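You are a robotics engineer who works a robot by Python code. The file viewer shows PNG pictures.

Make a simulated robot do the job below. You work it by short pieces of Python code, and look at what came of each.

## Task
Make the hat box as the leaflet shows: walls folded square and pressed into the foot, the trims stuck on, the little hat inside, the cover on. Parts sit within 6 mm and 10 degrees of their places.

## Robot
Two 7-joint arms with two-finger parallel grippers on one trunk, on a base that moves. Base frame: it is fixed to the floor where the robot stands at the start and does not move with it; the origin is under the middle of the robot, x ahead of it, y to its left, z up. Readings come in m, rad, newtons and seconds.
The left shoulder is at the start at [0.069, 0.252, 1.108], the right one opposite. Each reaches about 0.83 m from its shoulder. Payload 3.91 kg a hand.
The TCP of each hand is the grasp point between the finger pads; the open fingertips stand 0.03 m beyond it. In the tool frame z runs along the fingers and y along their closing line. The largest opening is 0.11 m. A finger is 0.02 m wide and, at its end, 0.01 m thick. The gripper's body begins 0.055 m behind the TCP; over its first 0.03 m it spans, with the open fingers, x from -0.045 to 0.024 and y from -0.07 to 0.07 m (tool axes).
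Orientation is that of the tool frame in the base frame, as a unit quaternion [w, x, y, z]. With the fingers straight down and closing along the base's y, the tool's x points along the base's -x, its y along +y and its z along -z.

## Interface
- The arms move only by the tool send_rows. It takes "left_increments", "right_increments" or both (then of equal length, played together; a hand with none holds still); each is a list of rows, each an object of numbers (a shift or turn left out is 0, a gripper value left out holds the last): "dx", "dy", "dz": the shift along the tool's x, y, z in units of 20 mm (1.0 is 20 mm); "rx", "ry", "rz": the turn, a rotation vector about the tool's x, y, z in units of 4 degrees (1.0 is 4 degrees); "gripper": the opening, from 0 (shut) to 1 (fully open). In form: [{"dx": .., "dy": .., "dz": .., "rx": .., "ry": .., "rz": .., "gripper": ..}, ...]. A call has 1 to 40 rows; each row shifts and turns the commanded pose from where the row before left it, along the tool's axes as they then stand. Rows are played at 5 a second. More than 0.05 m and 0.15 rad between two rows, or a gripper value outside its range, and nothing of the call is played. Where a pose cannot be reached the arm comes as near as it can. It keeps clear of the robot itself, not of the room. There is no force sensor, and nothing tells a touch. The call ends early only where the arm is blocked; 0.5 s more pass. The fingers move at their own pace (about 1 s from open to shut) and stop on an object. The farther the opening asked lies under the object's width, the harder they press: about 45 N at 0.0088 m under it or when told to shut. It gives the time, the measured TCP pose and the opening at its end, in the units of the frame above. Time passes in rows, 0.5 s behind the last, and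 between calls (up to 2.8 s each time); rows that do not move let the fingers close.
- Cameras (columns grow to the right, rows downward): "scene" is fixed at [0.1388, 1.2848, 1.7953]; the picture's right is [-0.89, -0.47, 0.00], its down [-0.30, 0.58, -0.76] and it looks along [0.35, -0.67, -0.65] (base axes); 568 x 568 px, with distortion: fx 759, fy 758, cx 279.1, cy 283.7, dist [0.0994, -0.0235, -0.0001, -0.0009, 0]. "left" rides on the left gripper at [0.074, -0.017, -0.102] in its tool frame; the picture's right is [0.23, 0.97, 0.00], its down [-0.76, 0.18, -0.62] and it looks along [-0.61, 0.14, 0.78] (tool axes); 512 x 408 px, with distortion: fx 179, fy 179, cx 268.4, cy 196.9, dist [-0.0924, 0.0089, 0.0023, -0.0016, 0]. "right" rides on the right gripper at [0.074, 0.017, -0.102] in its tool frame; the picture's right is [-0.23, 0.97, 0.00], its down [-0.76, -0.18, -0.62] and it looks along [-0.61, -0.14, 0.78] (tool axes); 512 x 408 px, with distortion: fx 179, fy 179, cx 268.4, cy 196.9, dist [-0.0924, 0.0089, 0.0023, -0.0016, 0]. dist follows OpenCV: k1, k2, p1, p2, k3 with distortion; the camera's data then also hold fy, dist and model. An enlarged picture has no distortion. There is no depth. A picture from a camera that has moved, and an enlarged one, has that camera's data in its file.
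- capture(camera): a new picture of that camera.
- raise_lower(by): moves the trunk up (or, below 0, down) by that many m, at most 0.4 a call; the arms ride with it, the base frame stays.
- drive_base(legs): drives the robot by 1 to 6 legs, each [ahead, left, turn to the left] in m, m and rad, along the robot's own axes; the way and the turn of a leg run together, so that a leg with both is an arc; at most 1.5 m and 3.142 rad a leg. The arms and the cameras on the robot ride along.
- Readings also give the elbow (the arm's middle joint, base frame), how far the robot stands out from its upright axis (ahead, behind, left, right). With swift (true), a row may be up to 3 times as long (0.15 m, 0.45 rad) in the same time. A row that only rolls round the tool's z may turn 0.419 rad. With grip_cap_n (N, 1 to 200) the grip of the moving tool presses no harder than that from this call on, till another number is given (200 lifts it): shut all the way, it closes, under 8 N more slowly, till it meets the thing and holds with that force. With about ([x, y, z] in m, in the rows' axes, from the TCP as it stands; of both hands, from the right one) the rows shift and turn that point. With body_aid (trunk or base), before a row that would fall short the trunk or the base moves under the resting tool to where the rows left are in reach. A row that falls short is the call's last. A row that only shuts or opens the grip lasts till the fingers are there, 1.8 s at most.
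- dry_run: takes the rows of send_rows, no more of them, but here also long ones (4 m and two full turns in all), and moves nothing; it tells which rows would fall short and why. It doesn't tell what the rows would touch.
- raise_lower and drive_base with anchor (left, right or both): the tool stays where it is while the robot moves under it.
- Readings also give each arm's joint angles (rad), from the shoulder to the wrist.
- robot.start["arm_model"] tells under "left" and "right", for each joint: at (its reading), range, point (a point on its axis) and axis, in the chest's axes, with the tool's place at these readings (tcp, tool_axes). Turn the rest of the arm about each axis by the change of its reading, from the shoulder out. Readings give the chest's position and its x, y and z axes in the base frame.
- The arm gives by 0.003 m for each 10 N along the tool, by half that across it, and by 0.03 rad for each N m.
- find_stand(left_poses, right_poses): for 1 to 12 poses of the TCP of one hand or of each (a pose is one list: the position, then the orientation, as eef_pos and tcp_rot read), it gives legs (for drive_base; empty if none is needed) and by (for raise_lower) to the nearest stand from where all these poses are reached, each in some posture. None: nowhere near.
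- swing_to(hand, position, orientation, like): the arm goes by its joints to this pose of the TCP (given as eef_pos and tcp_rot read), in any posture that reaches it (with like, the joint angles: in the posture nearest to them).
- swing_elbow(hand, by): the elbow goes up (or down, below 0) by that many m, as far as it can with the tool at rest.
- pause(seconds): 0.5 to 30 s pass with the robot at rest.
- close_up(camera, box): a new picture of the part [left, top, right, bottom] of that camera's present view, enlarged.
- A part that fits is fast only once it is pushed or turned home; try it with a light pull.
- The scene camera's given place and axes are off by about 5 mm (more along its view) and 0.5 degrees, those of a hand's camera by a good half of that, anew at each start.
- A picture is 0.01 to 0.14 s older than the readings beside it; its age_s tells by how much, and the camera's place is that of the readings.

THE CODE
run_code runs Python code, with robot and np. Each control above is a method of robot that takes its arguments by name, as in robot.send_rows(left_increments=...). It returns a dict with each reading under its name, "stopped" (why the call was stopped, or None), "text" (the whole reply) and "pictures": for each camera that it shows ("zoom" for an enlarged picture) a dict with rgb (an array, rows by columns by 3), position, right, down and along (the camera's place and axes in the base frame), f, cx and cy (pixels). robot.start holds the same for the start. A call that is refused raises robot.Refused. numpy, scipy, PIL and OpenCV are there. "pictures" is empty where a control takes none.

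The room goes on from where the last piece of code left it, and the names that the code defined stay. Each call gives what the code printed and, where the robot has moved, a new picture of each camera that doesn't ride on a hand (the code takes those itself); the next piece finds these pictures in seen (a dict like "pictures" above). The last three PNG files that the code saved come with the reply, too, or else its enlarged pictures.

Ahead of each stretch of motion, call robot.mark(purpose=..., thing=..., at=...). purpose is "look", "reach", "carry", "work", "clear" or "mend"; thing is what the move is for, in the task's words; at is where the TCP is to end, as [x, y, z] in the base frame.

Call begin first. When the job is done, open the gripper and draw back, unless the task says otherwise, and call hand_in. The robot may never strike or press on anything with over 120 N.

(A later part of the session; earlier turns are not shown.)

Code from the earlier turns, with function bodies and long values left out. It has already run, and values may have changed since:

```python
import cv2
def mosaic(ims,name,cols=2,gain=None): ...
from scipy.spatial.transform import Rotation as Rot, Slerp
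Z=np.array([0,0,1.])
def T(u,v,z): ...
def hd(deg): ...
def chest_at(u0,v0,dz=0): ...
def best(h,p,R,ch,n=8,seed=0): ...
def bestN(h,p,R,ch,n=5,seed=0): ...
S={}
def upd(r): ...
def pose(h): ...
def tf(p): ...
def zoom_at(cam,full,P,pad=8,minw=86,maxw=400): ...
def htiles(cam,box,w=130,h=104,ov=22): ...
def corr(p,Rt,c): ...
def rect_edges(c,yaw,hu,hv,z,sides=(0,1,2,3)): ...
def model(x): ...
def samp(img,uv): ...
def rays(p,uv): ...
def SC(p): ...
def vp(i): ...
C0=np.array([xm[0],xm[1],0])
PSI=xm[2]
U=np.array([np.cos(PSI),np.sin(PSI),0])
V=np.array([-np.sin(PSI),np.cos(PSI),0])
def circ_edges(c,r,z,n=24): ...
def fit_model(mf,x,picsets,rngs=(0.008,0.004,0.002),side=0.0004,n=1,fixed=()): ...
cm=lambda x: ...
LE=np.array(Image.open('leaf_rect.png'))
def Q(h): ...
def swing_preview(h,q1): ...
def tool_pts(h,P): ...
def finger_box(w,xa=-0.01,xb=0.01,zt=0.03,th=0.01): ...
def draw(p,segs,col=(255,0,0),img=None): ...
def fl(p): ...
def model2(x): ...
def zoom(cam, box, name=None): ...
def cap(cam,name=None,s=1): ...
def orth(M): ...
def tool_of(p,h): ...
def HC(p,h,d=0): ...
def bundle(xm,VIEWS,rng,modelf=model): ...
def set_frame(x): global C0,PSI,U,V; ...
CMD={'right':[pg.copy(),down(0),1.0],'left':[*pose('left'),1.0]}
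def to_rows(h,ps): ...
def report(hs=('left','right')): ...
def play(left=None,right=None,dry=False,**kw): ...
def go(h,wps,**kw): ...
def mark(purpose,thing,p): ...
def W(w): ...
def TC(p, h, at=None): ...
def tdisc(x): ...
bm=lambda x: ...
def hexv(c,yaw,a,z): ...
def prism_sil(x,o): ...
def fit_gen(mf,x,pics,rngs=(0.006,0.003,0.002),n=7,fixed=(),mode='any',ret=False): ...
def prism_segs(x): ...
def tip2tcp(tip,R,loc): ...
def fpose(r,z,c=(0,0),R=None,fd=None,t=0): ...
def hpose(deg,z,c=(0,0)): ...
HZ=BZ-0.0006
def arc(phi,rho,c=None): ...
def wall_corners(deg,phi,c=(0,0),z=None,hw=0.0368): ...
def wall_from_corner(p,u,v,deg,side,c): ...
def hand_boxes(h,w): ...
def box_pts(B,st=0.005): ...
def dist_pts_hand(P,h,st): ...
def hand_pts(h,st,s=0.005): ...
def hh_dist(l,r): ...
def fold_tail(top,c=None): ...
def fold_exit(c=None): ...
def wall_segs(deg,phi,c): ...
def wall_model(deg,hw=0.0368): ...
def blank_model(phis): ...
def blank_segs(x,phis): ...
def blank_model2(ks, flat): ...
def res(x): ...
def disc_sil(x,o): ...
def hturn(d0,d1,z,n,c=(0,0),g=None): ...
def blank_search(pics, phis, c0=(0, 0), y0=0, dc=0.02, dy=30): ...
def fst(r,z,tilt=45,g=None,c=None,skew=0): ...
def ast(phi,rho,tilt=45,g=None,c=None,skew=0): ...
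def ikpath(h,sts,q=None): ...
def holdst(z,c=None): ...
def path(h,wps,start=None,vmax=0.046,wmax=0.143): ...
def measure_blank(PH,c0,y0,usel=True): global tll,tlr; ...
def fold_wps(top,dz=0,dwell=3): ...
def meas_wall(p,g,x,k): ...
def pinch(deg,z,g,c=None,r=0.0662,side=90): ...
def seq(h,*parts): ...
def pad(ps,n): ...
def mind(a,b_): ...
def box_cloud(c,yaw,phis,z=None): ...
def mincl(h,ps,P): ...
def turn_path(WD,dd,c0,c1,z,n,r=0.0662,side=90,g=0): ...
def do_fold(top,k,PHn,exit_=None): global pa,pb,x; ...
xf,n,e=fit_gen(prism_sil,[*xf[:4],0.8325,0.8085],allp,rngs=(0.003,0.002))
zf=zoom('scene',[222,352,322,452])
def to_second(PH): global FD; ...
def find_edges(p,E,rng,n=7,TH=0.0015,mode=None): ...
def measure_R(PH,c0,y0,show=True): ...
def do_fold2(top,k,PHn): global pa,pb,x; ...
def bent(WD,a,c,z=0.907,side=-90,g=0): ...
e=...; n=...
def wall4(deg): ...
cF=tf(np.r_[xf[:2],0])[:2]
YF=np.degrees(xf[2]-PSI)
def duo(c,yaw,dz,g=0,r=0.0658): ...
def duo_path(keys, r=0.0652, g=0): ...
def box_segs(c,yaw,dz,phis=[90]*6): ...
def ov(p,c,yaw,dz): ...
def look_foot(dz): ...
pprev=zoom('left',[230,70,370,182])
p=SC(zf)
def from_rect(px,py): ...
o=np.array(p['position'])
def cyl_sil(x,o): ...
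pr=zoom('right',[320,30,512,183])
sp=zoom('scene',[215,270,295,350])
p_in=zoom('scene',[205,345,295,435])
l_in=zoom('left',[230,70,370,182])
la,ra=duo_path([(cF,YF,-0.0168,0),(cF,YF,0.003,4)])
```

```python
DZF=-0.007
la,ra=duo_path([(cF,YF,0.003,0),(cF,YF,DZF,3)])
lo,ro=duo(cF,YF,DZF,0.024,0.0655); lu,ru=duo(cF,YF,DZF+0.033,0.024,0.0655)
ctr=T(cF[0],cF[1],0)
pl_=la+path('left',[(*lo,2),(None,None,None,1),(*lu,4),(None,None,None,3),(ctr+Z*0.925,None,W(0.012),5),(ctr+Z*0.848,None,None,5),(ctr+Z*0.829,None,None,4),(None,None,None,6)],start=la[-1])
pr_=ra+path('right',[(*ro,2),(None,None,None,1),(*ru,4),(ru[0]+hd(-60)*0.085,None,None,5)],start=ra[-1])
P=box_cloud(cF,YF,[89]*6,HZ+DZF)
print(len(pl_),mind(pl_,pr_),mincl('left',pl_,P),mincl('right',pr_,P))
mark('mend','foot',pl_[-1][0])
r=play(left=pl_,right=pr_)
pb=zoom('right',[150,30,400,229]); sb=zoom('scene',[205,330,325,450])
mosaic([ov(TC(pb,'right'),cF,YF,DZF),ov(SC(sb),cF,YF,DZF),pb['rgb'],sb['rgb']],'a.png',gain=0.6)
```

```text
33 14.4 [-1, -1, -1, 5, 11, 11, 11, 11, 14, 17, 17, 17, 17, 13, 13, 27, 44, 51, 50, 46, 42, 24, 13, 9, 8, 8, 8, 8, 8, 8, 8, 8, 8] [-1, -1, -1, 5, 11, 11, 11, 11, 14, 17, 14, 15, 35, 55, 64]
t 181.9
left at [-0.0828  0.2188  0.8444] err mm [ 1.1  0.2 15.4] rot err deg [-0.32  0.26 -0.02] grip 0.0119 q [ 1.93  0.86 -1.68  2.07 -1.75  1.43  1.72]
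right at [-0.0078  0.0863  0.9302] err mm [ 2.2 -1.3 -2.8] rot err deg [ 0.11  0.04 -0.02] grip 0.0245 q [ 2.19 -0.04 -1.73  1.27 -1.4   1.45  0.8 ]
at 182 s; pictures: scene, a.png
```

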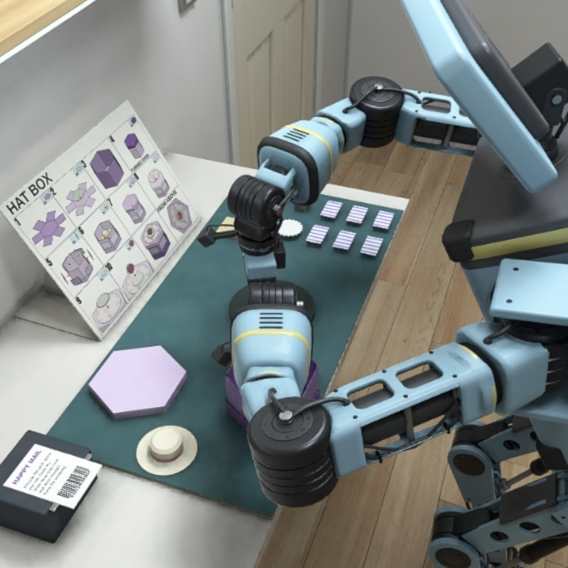

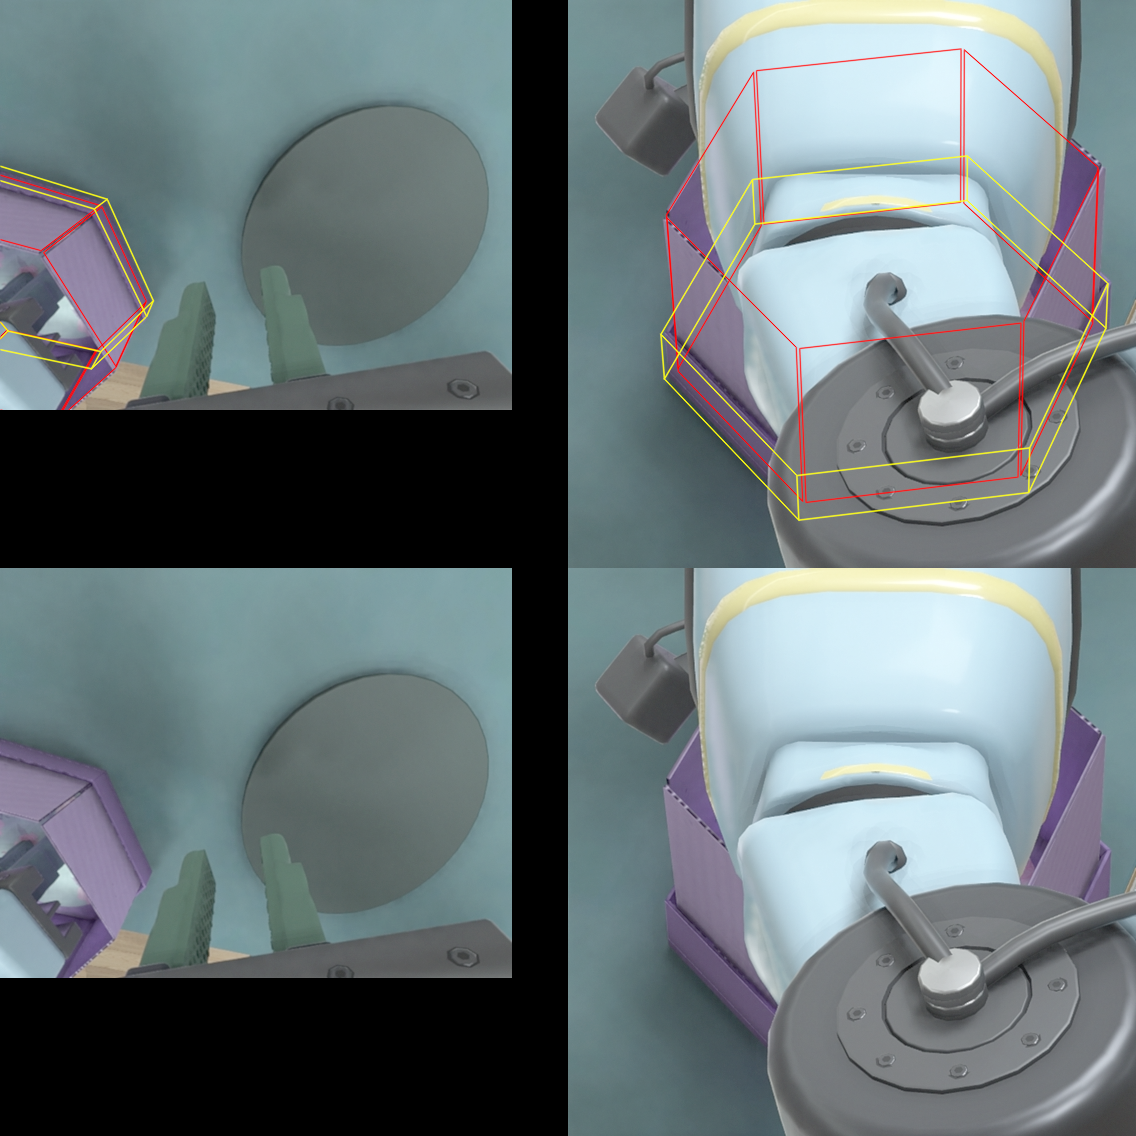

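```python
cF2=cF+np.array([-0.0006,-0.0003])
lo,ro=duo(cF2,YF,DZF,0.026,0.0655); lu,ru=duo(cF2,YF,DZF+0.033,0.026,0.0655); lc,rc=duo(cF2,YF,DZF,0,0.0652)
pl_=path('left',[(ctr+Z*0.855,None,None,3),(ctr+Z*0.926,None,None,5),(*lu,5),(None,None,None,2),(*lo,4),(*lc,2),(None,None,None,2)])
pr_=path('right',[(None,None,None,9),(*ru,6),(*ro,4),(*rc,2),(None,None,None,2)])
la,ra=duo_path([(cF2,YF,DZF,0),(cF2,YF,0.004,3)])
print(len(pl_),len(pr_),mind(pl_,pr_),mincl('left',pl_,P),mincl('right',pr_,P))
assert len(pl_)==len(pr_)
mark('reach','box',lo[0])
r=play(left=pl_+la,right=pr_+ra)
mosaic([ov(SC(zoom('scene',[205,345,295,435])),cF,YF,0.004),zoom('left',[230,70,370,182])['rgb']],'a.png',gain=0.6)
```

```text
23 23 14.4 [8, 10, 19, 32, 46, 47, 50, 51, 43, 27, 13, 13, 18, 18, 18, 14, 12, 12, 12, 5, -1, -1, -1] [64, 64, 64, 64, 64, 64, 64, 64, 64, 58, 42, 24, 13, 15, 18, 14, 12, 12, 12, 5, -1, -1, -1]
t 188.9
left at [-0.1155  0.2749  0.9115] err mm [ 0.3 -0.6  0.5] rot err deg [-0.14  0.07  0.09] grip 0.0006 q [ 2.05  1.1  -1.59  2.24 -1.6   1.54  1.64]
right at [-0.0511  0.1612  0.9091] err mm [ 2.1  0.1 -1.9] rot err deg [ 0.22  0.07 -0.02] grip 0.0003 q [ 2.16 -0.24 -1.73  1.17 -1.42  1.44  0.9 ]
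at 189 s; pictures: scene, a.png
```

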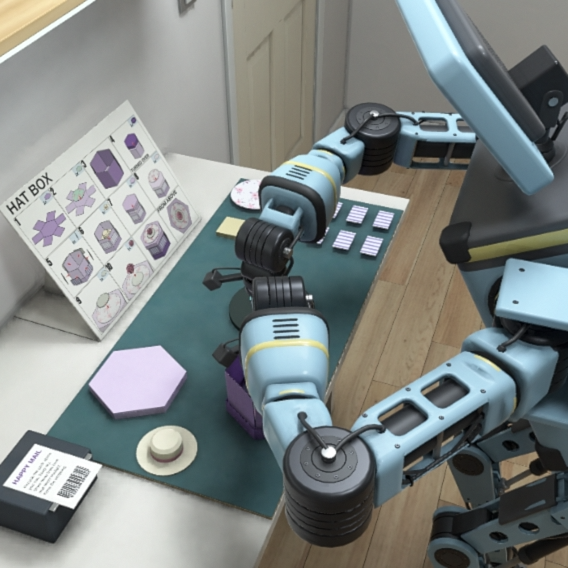

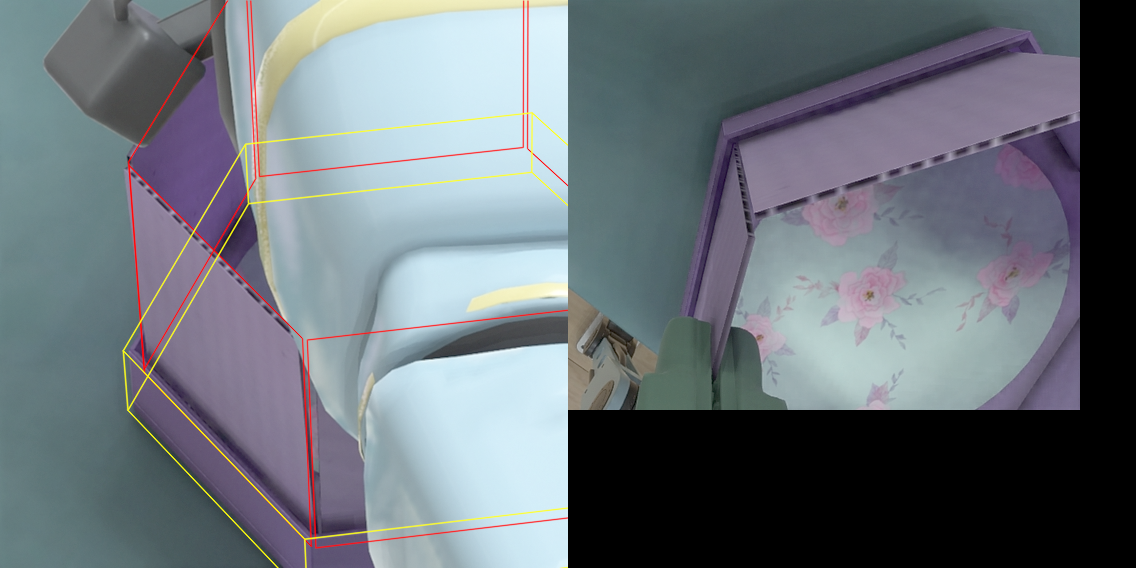

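```python
la,ra=duo_path([(cF2,YF,0.004,0),(cF2,YF,0.028,4)])
ro=duo(cF2,YF,0.028,0.03,0.0655)[1]; ru=duo(cF2,YF,0.028+0.033,0.03,0.0655)[1]
pr_=ra+path('right',[(*ro,2),(None,None,None,1),(*ru,4),(T(-0.02,0.03,0.97),None,None,6)],start=ra[-1])
mark('mend','box',la[-1][0])
r=play(left=la,right=pr_)
pl2=zoom('left',[190,40,430,231]); pb=zoom('right',[60,60,300,251]); sb=zoom('scene',[205,320,325,440])
mosaic([ov(TC(pl2,'left'),cF2,YF,0.028),ov(TC(pb,'right'),cF2,YF,0.028),ov(SC(sb),cF2,YF,0.028),pl2['rgb'],pb['rgb'],sb['rgb']],'a.png',cols=3,gain=0.7)
```

```text
t 193.8
left at [-0.117  0.276  0.935] err mm [-1.2  0.5  0. ] rot err deg [-0.29  0.15 -0.02] grip 0.0006 q [ 2.09  1.1  -1.55  2.24 -1.54  1.59  1.64]
right at [-0.0207  0.0315  0.9683] err mm [-0.7  1.5 -1.7] rot err deg [-0.07 -0.14  0.09] grip 0.0302 q [ 2.23  0.14 -1.64  1.5  -1.41  1.54  0.85]
at 194 s; pictures: scene, a.png
```

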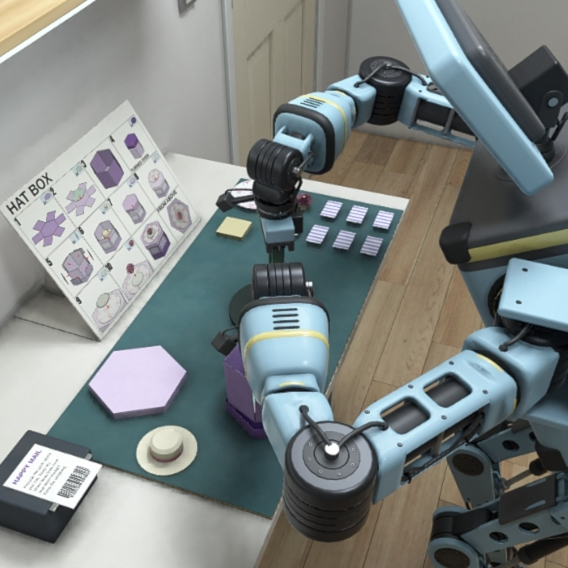

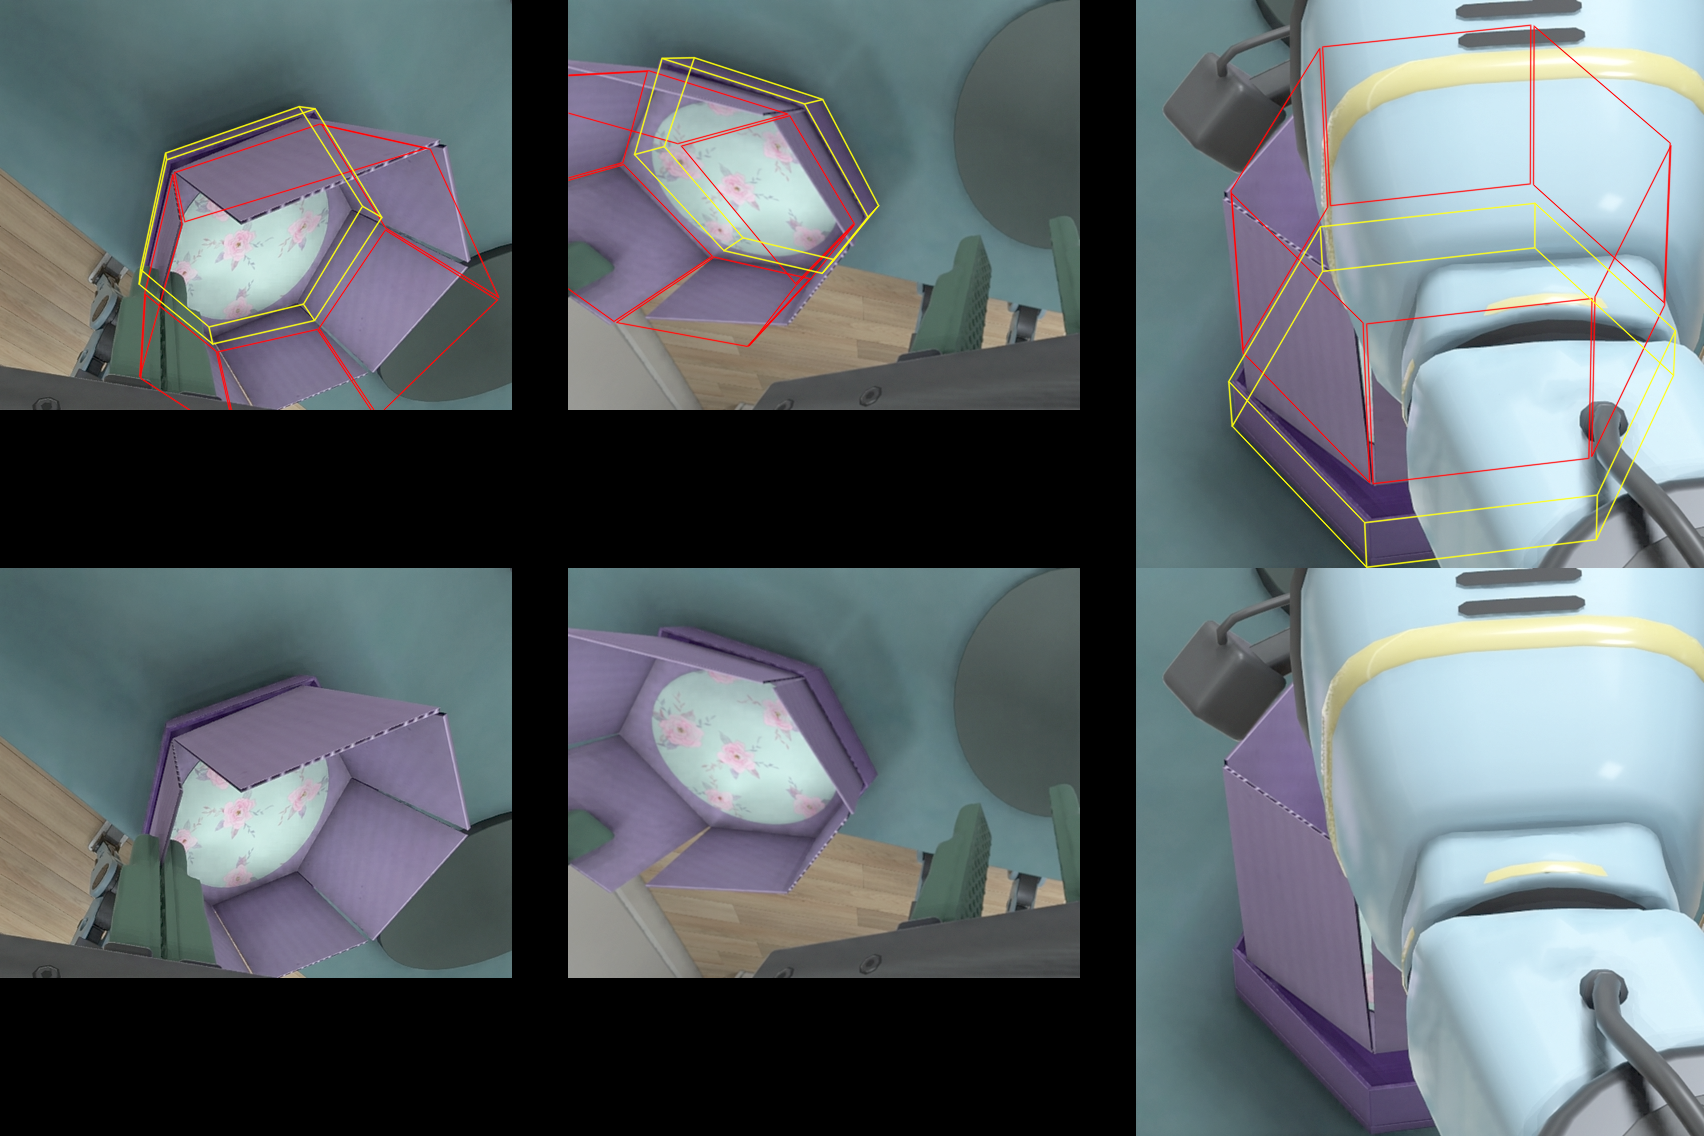

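```python
la,_=duo_path([(cF2,YF,0.028,0),(cF2,YF,0.010,4),(cF2,YF,DZF+0.0005,4)])
lo=duo(cF2,YF,DZF+0.0005,0.03,0.0668)[0]
pl_=la+path('left',[(*lo,2),(None,None,None,2)],start=la[-1])
mark('mend','box',lo[0])
r=play(left=pl_)
pl2=zoom('left',[190,40,430,231]); pb=zoom('right',[60,60,300,251]); sb=zoom('scene',[205,320,325,440])
mosaic([ov(TC(pl2,'left'),cF2,YF,DZF),ov(TC(pb,'right'),cF2,YF,DZF),ov(SC(sb),cF2,YF,DZF),pl2['rgb'],pb['rgb'],sb['rgb']],'a.png',cols=3,gain=0.7)
```

```text
t 196.7
left at [-0.1162  0.2774  0.9001] err mm [ 0.4  0.5 -0.4] rot err deg [-0.29  0.15 -0.02] grip 0.0301 q [ 2.06  1.1  -1.63  2.24 -1.62  1.52  1.64]
at 197 s; pictures: scene, a.png
```

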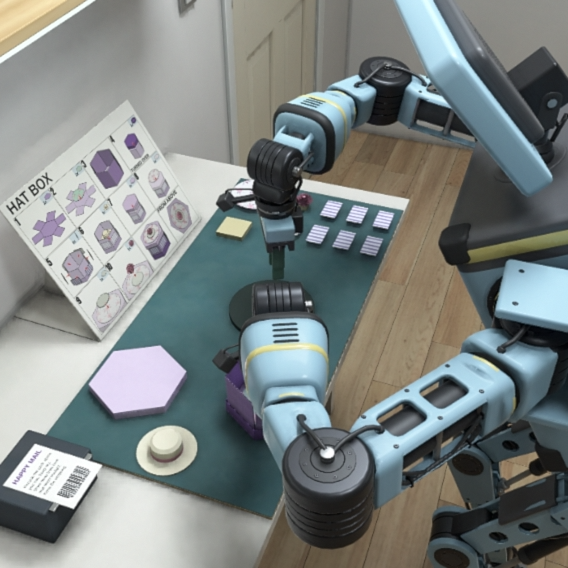

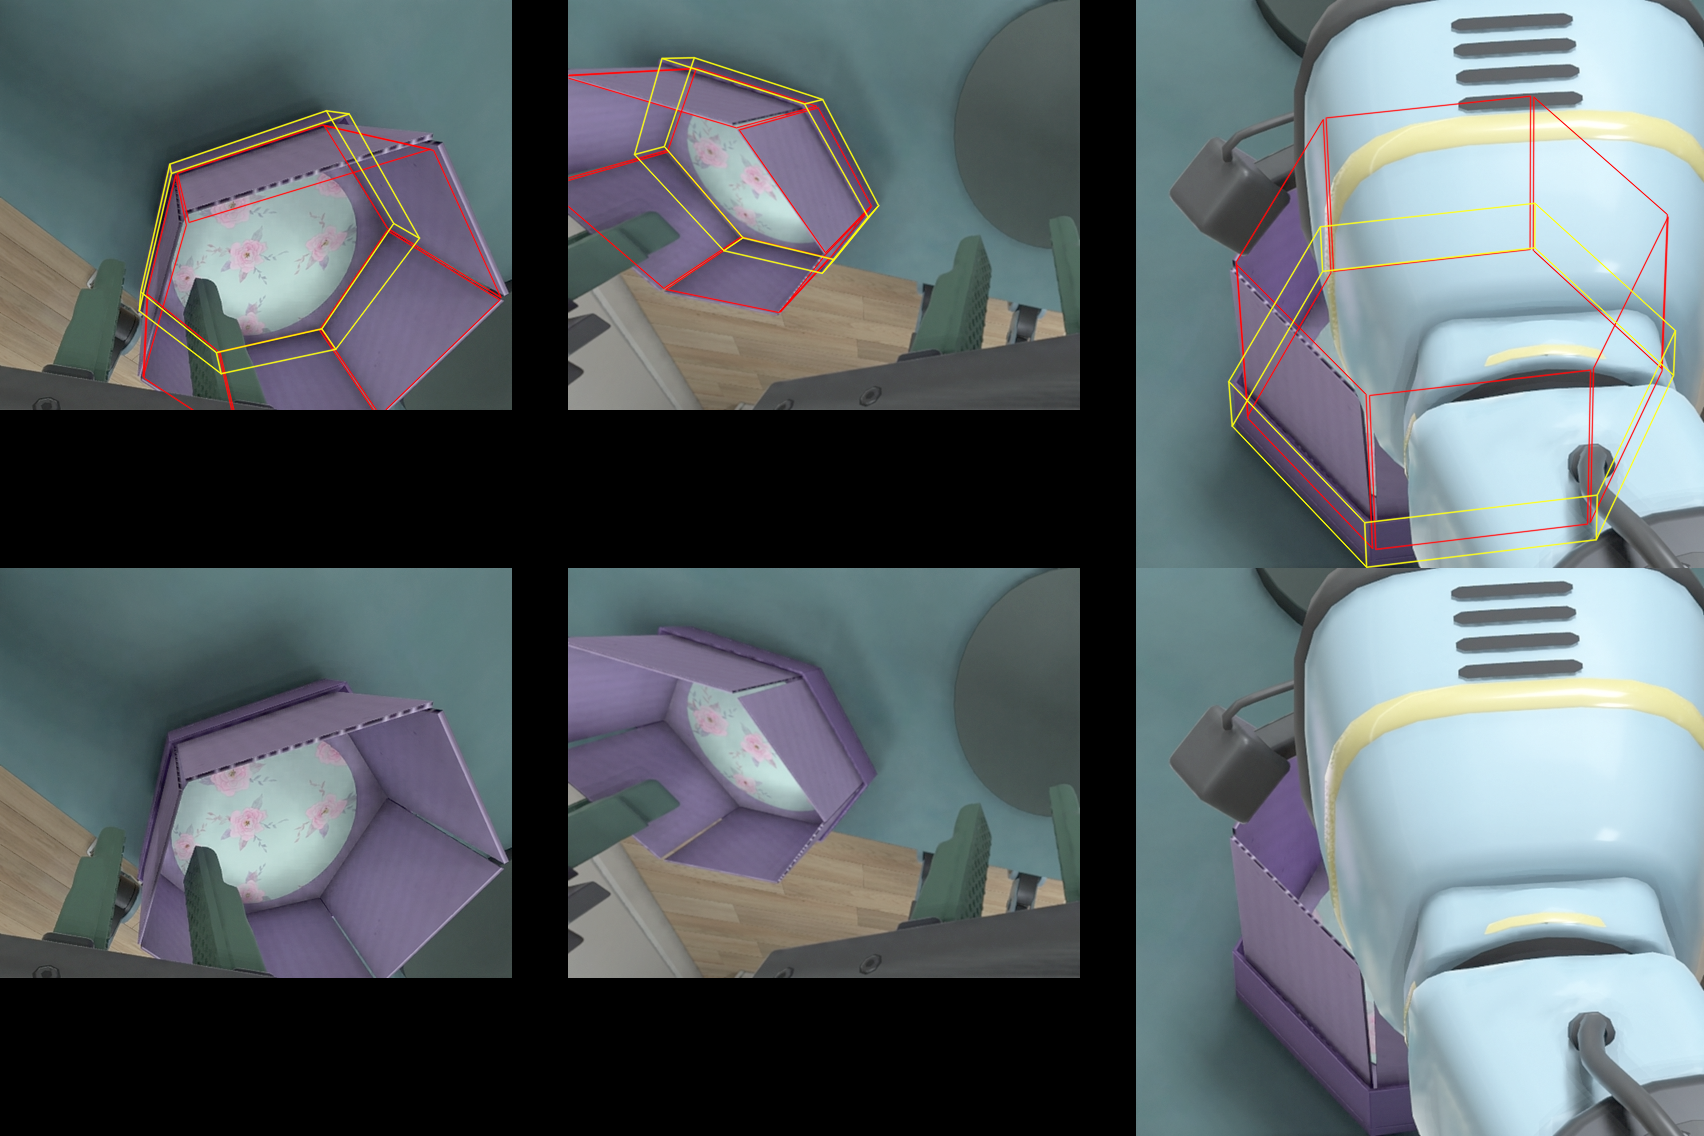

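```python
ZD=0.8475; WD=120+YF
pl_=path('left',[(*pinch(WD,ZD,0.024,cF2,0.0668,-90),6),(None,None,0,2),(None,None,None,2),(*pinch(WD,ZD+0.006,0,cF2,0.0668,-90),2)])
cP=np.array([0.0,0.0]); YP=-8.0
rw=pinch(-120+YP,0.96,0.028,cP,0.15,90)
pr_=path('right',[(*rw,12)])
print(mind(pl_,pr_))
mark('reach','foot',pl_[5][0])
r=play(left=pl_,right=pr_)
pl2=zoom('left',[150,40,430,263]); sb=zoom('scene',[205,320,325,440])
mosaic([pl2['rgb'],ov(SC(sb),cF2,YF,DZF+0.006)],'a.png',gain=0.7)
```

```text
150.6
t 199.6
left at [-0.1181  0.2781  0.8535] err mm [-1.5  1.2  0. ] rot err deg [-0.14  0.07 -0.02] grip 0.003 q [ 1.96  1.09 -1.66  2.22 -1.74  1.44  1.64]
right at [-0.0918 -0.1179  0.9591] err mm [ 0.5  0.4 -0.9] rot err deg [ 0.39  0.13 -0.06] grip 0.0277 q [ 2.29  0.64 -1.69  2.08 -1.42  1.49  2.09]
at 200 s; pictures: scene, a.png
```

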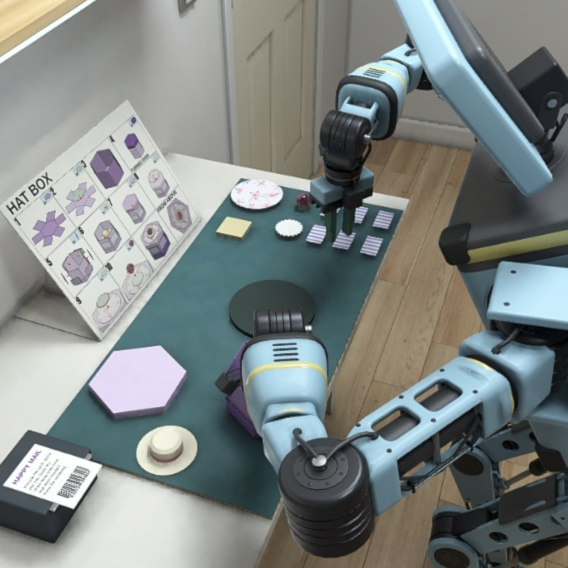

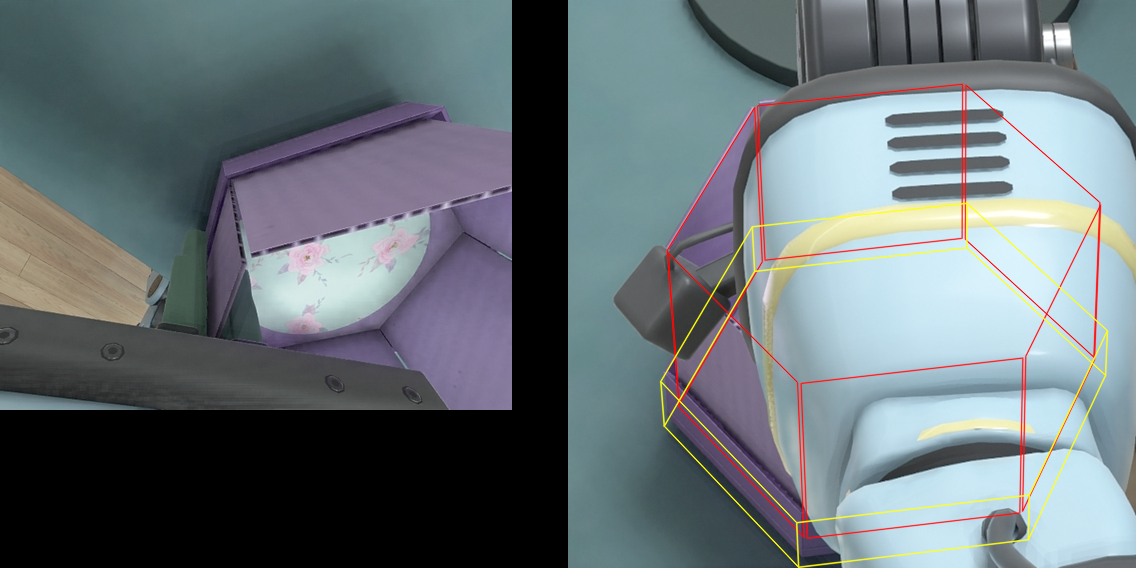

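```python
def deep(c,yaw,dz,g=0,k=2,side=-90): return pinch(60*k+yaw,ZD+dz,g,np.array(c),0.0668,side)
pl_=path('left',[(*deep(cF2+(cP-cF2)*0.1,YF,0.028),3),(*deep(cF2+(cP-cF2)*0.7,YP,0.032),6),(*deep(cP,YP,0.02),4),(*deep(cP,YP,0.0103),3),(None,None,None,1),(None,None,W(0.026),2),(None,None,None,1)])
mark('carry','box',pl_[-1][0])
r=play(left=pl_)
xf0=xf.copy()
def setfoot(c,yaw,dz):
    global xf
    xf=np.r_[T(c[0],c[1],0)[:2],PSI+np.radians(yaw),xf0[3],xf0[4]+dz,xf0[5]+dz]
setfoot(cP,YP,0.010); DZP=DZF+0.010
pl2=zoom('left',[150,40,430,263]); pb=zoom('right',[90,20,330,211])
mosaic([ov(TC(pl2,'left'),cP,YP,DZP),ov(TC(pb,'right'),cP,YP,DZP),pl2['rgb'],pb['rgb']],'a.png',gain=0.7)
```

```text
t 204.0
left at [-0.0263  0.0632  0.8573] err mm [-1.2  1.3 -0.5] rot err deg [ 0.11  0.03 -0.12] grip 0.0261 q [ 1.95  0.36 -1.62  1.68 -1.69  1.5   1.7 ]
at 204 s; pictures: scene, a.png
```

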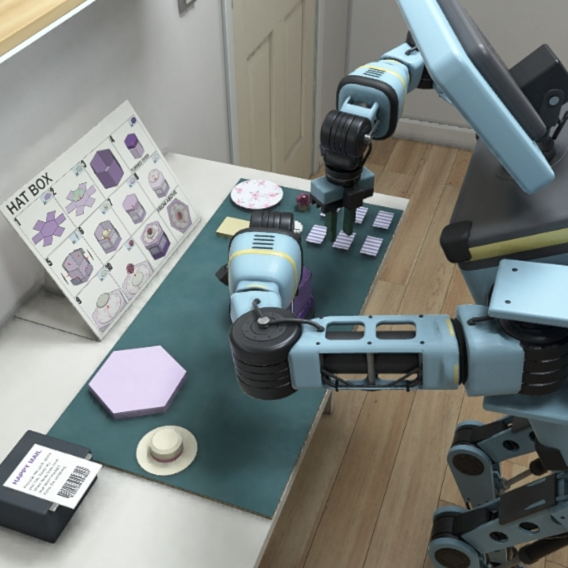

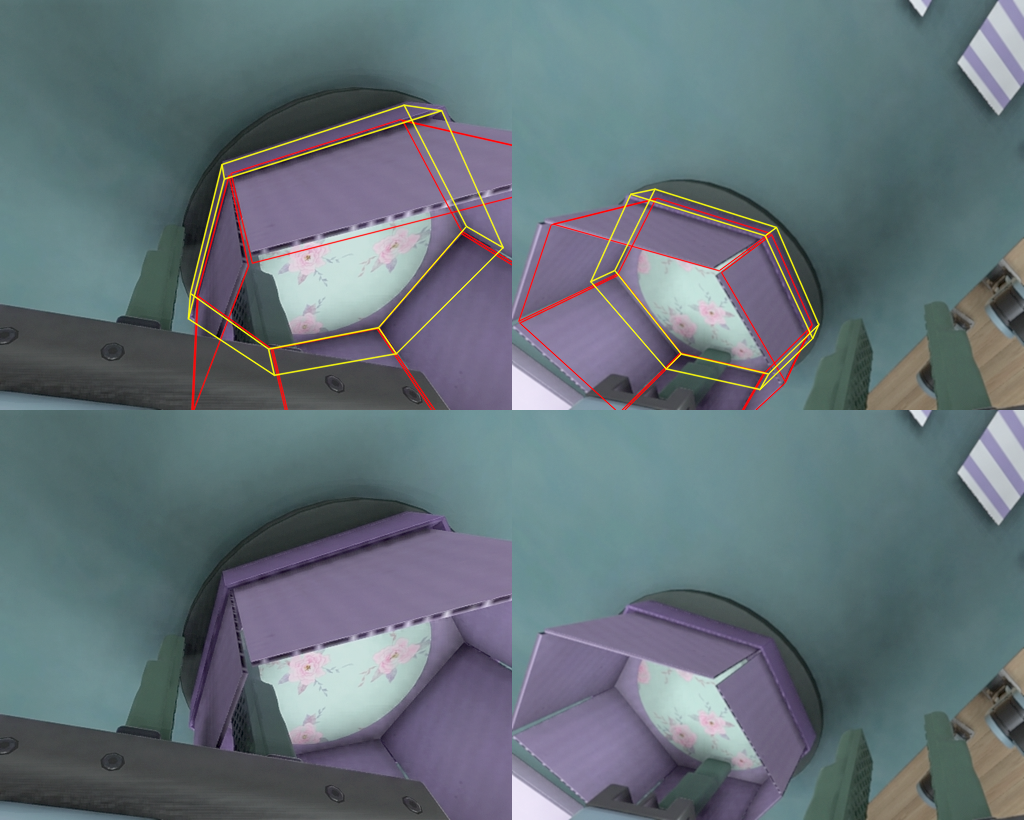

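```python
Y0=YP-60
P=box_cloud(cP,YP,[89]*6,HZ+DZP)
lo,ro=duo(cP,Y0,DZP,0.028,0.0658); lu,ru=duo(cP,Y0,DZP+0.033,0.028,0.0658); lc,rc=duo(cP,Y0,DZP,0,0.0652)
pl_=path('left',[(*deep(cP,YP,0.094,0.026),7),(*lu,9),(*lo,4),(*lc,2),(None,None,None,2)])
n1=len(pl_)-8
pr_=path('right',[(None,None,None,n1-7),(*ru,7),(*ro,4),(*rc,2),(None,None,None,2)])
print(len(pl_),len(pr_),mind(pl_,pr_),mincl('left',pl_,P),mincl('right',pr_,P))
la,ra=duo_path([(cP,Y0,DZP,0),(cP,Y0,DZP+0.029,5),(cP,Y0+120,DZP+0.029,22)])
print(max(np.linalg.norm(Rot.from_matrix(a[1].T@b_[1]).as_rotvec()) for a,b_ in zip(la[:-1],la[1:])))
for k,(h_,ps_) in enumerate((('left',la),('right',ra))):
    for o in ikpath(h_,ps_[4::5]+[ps_[-1]],q=np.array([2.0,0.2,-1.7,1.4,-1.6,1.4,0.5 if k==0 else 1.9])): print(h_,*o)
sub=lambda a:a[::2]+[a[-1]]
pl_all=pl_[:-4]+la; pr_all=pr_[:-4]+ra
def long_rows(h,ps):
    p,R,g=CMD[h]; rows=[]
    for pn,Rn,gn in ps:
        d=R.T@(pn-p)/0.02; r=np.degrees(Rot.from_matrix(R.T@Rn).as_rotvec())/4
        rows.append(dict(dx=float(d[0]),dy=float(d[1]),dz=float(d[2]),rx=float(r[0]),ry=float(r[1]),rz=float(r[2]),gripper=float(np.clip(gn,0,1)))); p,R=pn,Rn
    return rows
def dry(left=None,right=None):
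    ps={h:list(x) for h,x in(('left',left),('right',right)) if x}; n=max(len(x) for x in ps.values()); idx=np.unique(np.linspace(0,n-1,min(n,40)).round().astype(int))
    print('dry:',robot.dry_run(**{h+'_increments':long_rows(h,[pad(x,n)[i] for i in idx]) for h,x in ps.items()})['text'])
dry(pl_all,pr_all)
```

```text
26 26 14.4 [11, 12, 12, 12, 13, 14, 17, 17, 16, 13, 12, 13, 13, 13, 14, 16, 18, 19, 16, 13, 13, 13, 6, -1, -1, -1] [67, 67, 67, 67, 67, 67, 67, 67, 67, 67, 67, 63, 52, 38, 25, 20, 20, 19, 15, 13, 13, 13, 6, -1, -1, -1]
0.1424062785624224
left 0.0 0.0 0.47 5 [ 2.14  0.25 -1.63  1.38 -1.5   1.54  0.46] [-0.12  0.31  1.14] [0.04 0.05 1.13]
left 0.0 0.0 0.47 5 [ 2.15  0.3  -1.64  1.47 -1.49  1.53  0.78] [-0.12  0.33  1.14] [0.02 0.06 1.13]
left 0.0 0.0 0.49 5 [ 2.17  0.36 -1.66  1.66 -1.48  1.51  1.53] [-0.13  0.35  1.14] [-0.02  0.06  1.13]
left 0.0 0.0 0.52 5 [ 2.19  0.32 -1.67  1.76 -1.47  1.49  2.35] [-0.13  0.34  1.15] [-0.05  0.04  1.13]
left 0.0 0.0 0.14 6 [ 2.21  0.25 -1.68  1.74 -1.45  1.47  2.86] [-0.12  0.31  1.16] [-0.06  0.01  1.13]
left 0.0 0.0 0.09 6 [ 2.21  0.24 -1.69  1.74 -1.45  1.47  2.91] [-0.12  0.31  1.16] [-0.06  0.01  1.13]
right 0.0 0.0 0.48 5 [ 2.16  0.41 -1.63  1.78 -1.5   1.53  2.04] [-0.13 -0.35  1.14] [-0.04 -0.05  1.13]
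right 0.0 0.0 0.47 5 [ 2.15  0.42 -1.63  1.73 -1.5   1.53  1.71] [-0.13 -0.35  1.14] [-0.02 -0.06  1.13]
right 0.0 0.0 0.46 5 [ 2.14  0.38 -1.62  1.57 -1.51  1.55  0.95] [-0.13 -0.34  1.13] [ 0.02 -0.06  1.13]
right 0.0 0.0 0.45 5 [ 2.12  0.25 -1.61  1.34 -1.51  1.56  0.16] [-0.12 -0.3   1.13] [ 0.05 -0.04  1.13]
right 0.0 0.0 0.44 5 [ 2.12  0.16 -1.6   1.21 -1.52  1.56 -0.33] [-0.11 -0.26  1.13] [ 0.06 -0.01  1.13]
right 0.0 0.0 0.44 5 [ 2.12  0.15 -1.61  1.2  -1.52  1.56 -0.38] [-0.11 -0.26  1.13] [ 0.06 -0.01  1.13]
dry: every row is in reach
at 204 s; pictures: scene
```

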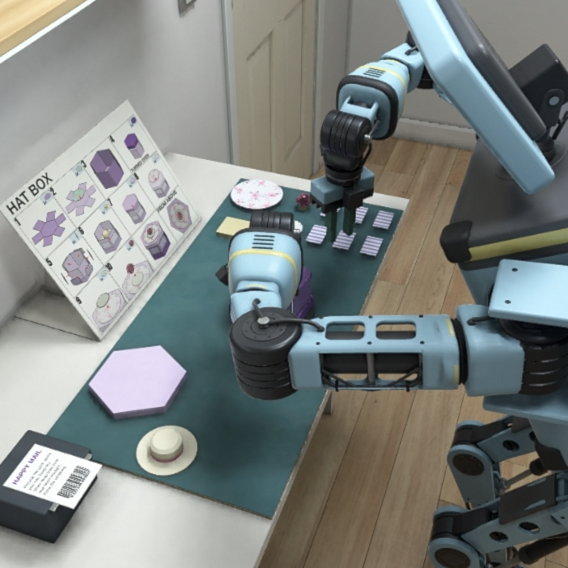

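```python
mark('reach','box',lo[0])
r=play(left=pl_+la[:5],right=pr_+ra[:5])
pl2=zoom('left',[150,40,400,239]); pb=zoom('right',[130,40,380,239])
mosaic([ov(TC(pl2,'left'),cP,YP,DZP+0.029),ov(TC(pb,'right'),cP,YP,DZP+0.029),pl2['rgb'],pb['rgb']],'a.png',gain=0.7)
```

```text
t 212.1
left at [0.0404 0.0516 0.938 ] err mm [ 0.2  0.2 -1. ] rot err deg [ 0.05 -0.25  0.16] grip 0.0001 q [ 2.07  0.25 -1.53  1.38 -1.58  1.62  0.45]
right at [-0.0406 -0.0518  0.9378] err mm [-0.5 -0.4 -1.2] rot err deg [-0.03 -0.11  0.05] grip 0.0003 q [ 2.22  0.4  -1.71  1.77 -1.45  1.46  2.03]
at 212 s; pictures: scene, a.png
```

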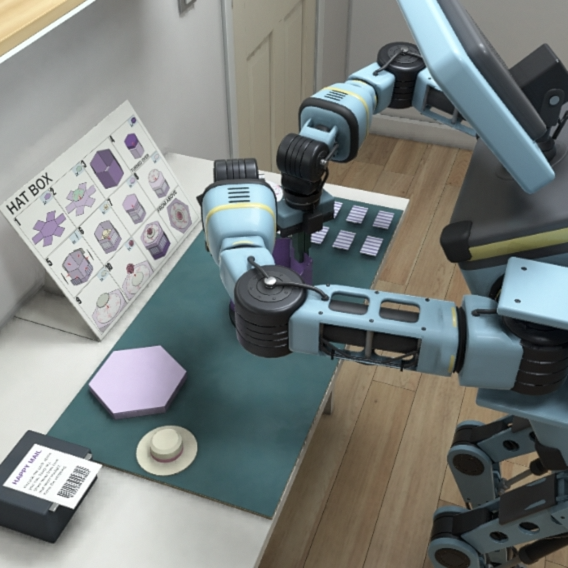

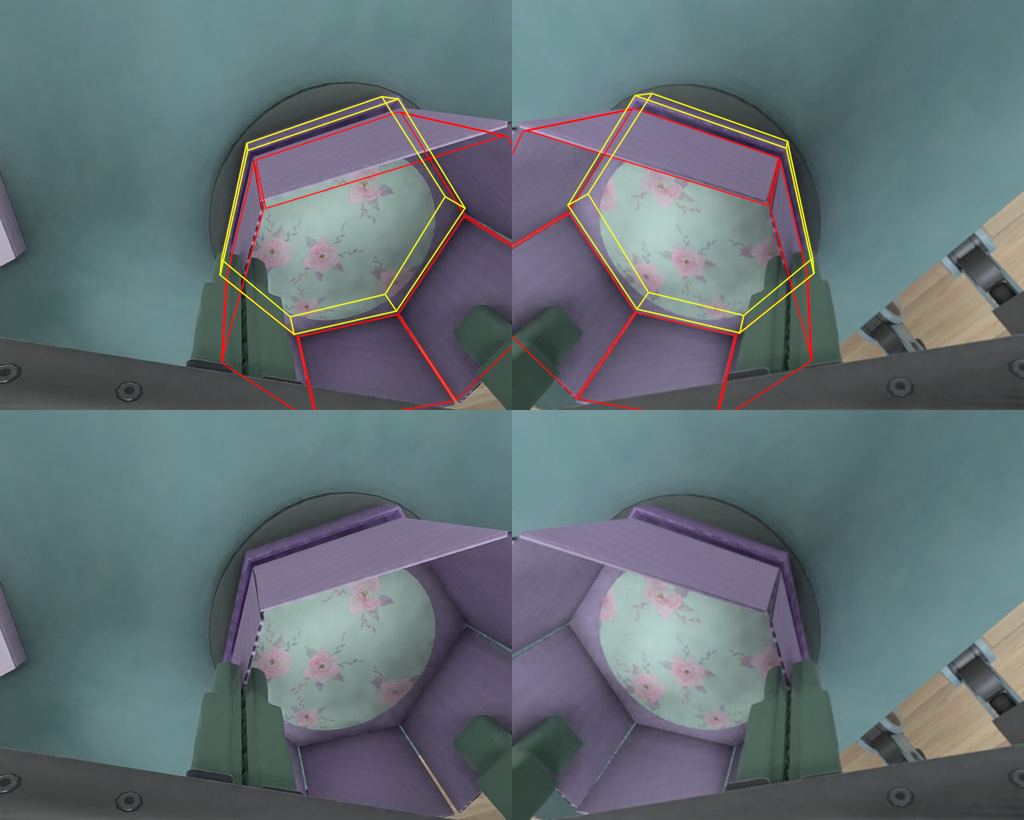

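```python
Y1=Y0+120
lb,rb=duo_path([(cP,Y1,DZP+0.029,0),(cP,Y1,DZP+0.025,1)])
mark('mend','box',la[-1][0])
r=play(left=la[5:]+lb,right=ra[5:]+rb)
pl2=zoom('left',[150,40,400,239]); pb=zoom('right',[130,40,380,239])
mosaic([cv2.resize(i,None,fx=1.5,fy=1.5,interpolation=cv2.INTER_CUBIC) for i in[ov(TC(pl2,'left'),cP,YP,DZP+0.025),ov(TC(pb,'right'),cP,YP,DZP+0.025),pl2['rgb'],pb['rgb']]],'a.png',gain=0.7)
```

```text
t 217.4
left at [-0.0653  0.009   0.9348] err mm [-0.8 -0.  -0.2] rot err deg [-0.41 -0.24  0.32] grip 0.0001 q [ 2.09  0.25 -1.56  1.75 -1.56  1.58  2.92]
right at [ 0.0646 -0.009   0.9321] err mm [ 0.1  0.1 -2.9] rot err deg [0.24 0.08 0.16] grip 0.0003 q [ 2.14  0.14 -1.66  1.19 -1.48  1.53 -0.38]
at 217 s; pictures: scene, a.png
```

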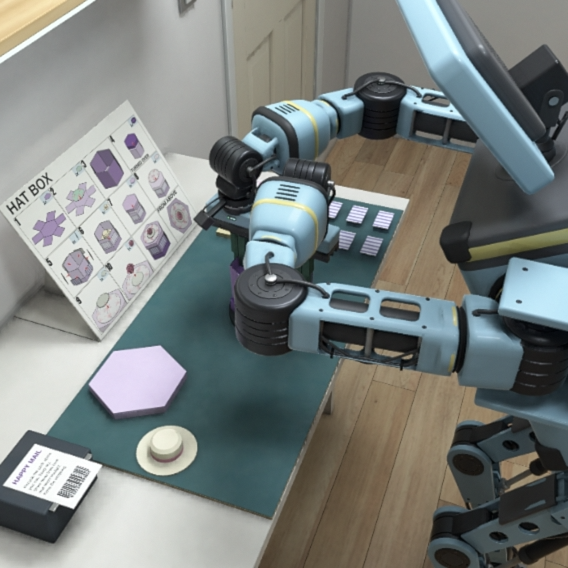

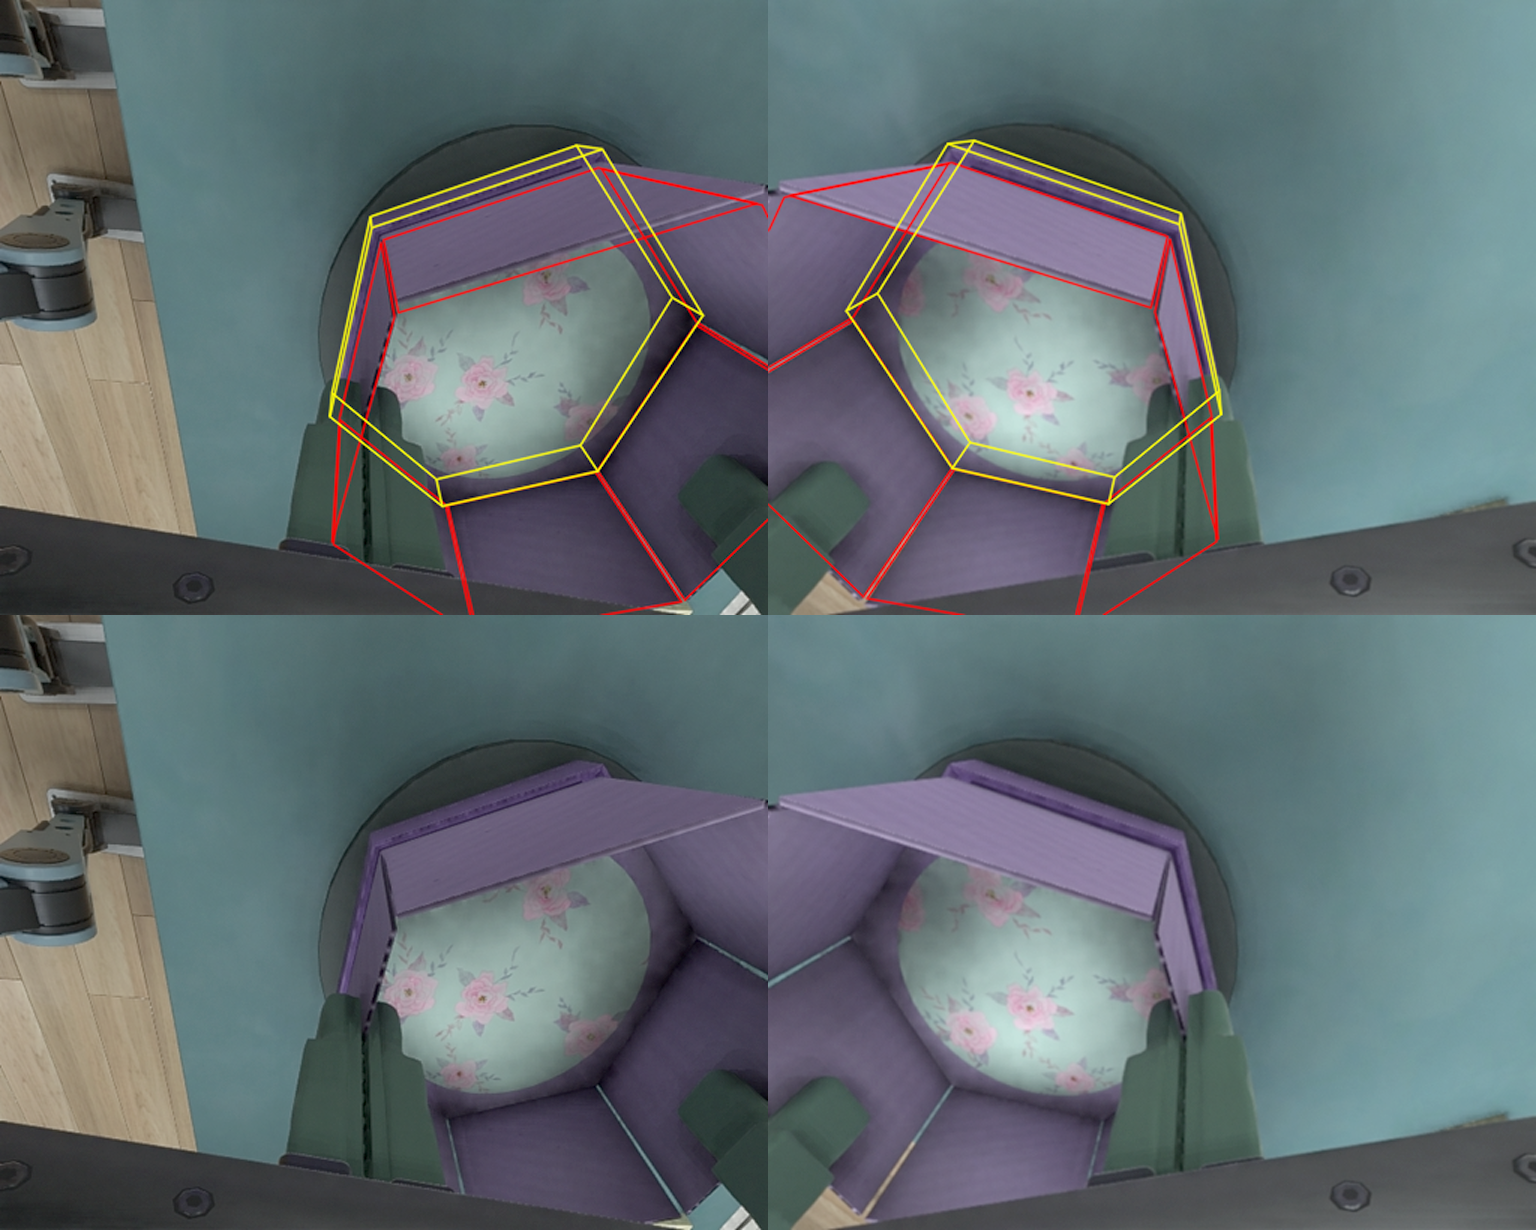

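```python
la,ra=duo_path([(cP,Y1,DZP+0.025,0),(cP,Y1,DZP+0.015,4),(cP,Y1,DZP+0.005,3)])
mark('work','box',la[-1][0])
r=play(left=la,right=ra)
ez=[S[h_+'_eef_pos'][2]-CMD[h_][0][2] for h_ in('left','right')]
if max(ez)<0.003:
    la,ra=duo_path([(cP,Y1,DZP+0.005,0),(cP,Y1,DZP-0.0065,4),(cP,Y1,DZP-0.0065,3)])
    r=play(left=la,right=ra)
    l_in=zoom('left',[230,70,370,182])
    la,ra=duo_path([(cP,Y1,DZP-0.0065,0),(cP,Y1,DZP+0.010,4)])
    r=play(left=la,right=ra)
    mosaic([l_in['rgb'],zoom('left',[230,70,370,182])['rgb'],ov(TC(zoom('left',[150,40,400,239]),'left'),cP,YP,DZP+0.01),ov(SC(zoom('scene',[220,250,330,360])),cP,YP,DZP+0.01)],'a.png',gain=0.6)
```

```text
t 219.0
left at [-0.065   0.0086  0.9157] err mm [-0.4 -0.5  0.7] rot err deg [-0.16  0.    0.24] grip 0.0001 q [ 2.06  0.25 -1.58  1.74 -1.59  1.56  2.92]
right at [ 0.0644 -0.0083  0.9134] err mm [-0.2  0.7 -1.6] rot err deg [ 0.49 -0.   -0.  ] grip 0.0003 q [ 2.11  0.14 -1.67  1.19 -1.5   1.5  -0.38]
t 220.5
left at [-0.0657  0.0078  0.9087] err mm [-1.1 -1.3  5.2] rot err deg [-0.32 -0.16  0.16] grip 0.0001 q [ 2.05  0.24 -1.59  1.74 -1.6   1.55  2.92]
right at [ 0.064  -0.0077  0.908 ] err mm [-0.6  1.4  4.5] rot err deg [-0.08  0.08 -0.  ] grip 0.0003 q [ 2.1   0.14 -1.67  1.18 -1.51  1.49 -0.38]
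t 221.8
left at [-0.0643  0.009   0.9201] err mm [ 0.2 -0.1  0.1] rot err deg [-0.16  0.    0.24] grip 0.0001 q [ 2.06  0.25 -1.58  1.74 -1.58  1.56  2.92]
right at [ 0.0653 -0.0075  0.9194] err mm [ 0.7  1.5 -0.6] rot err deg [0.41 0.08 0.16] grip 0.0003 q [ 2.11  0.14 -1.66  1.19 -1.49  1.51 -0.38]
at 222 s; pictures: scene, a.png
```

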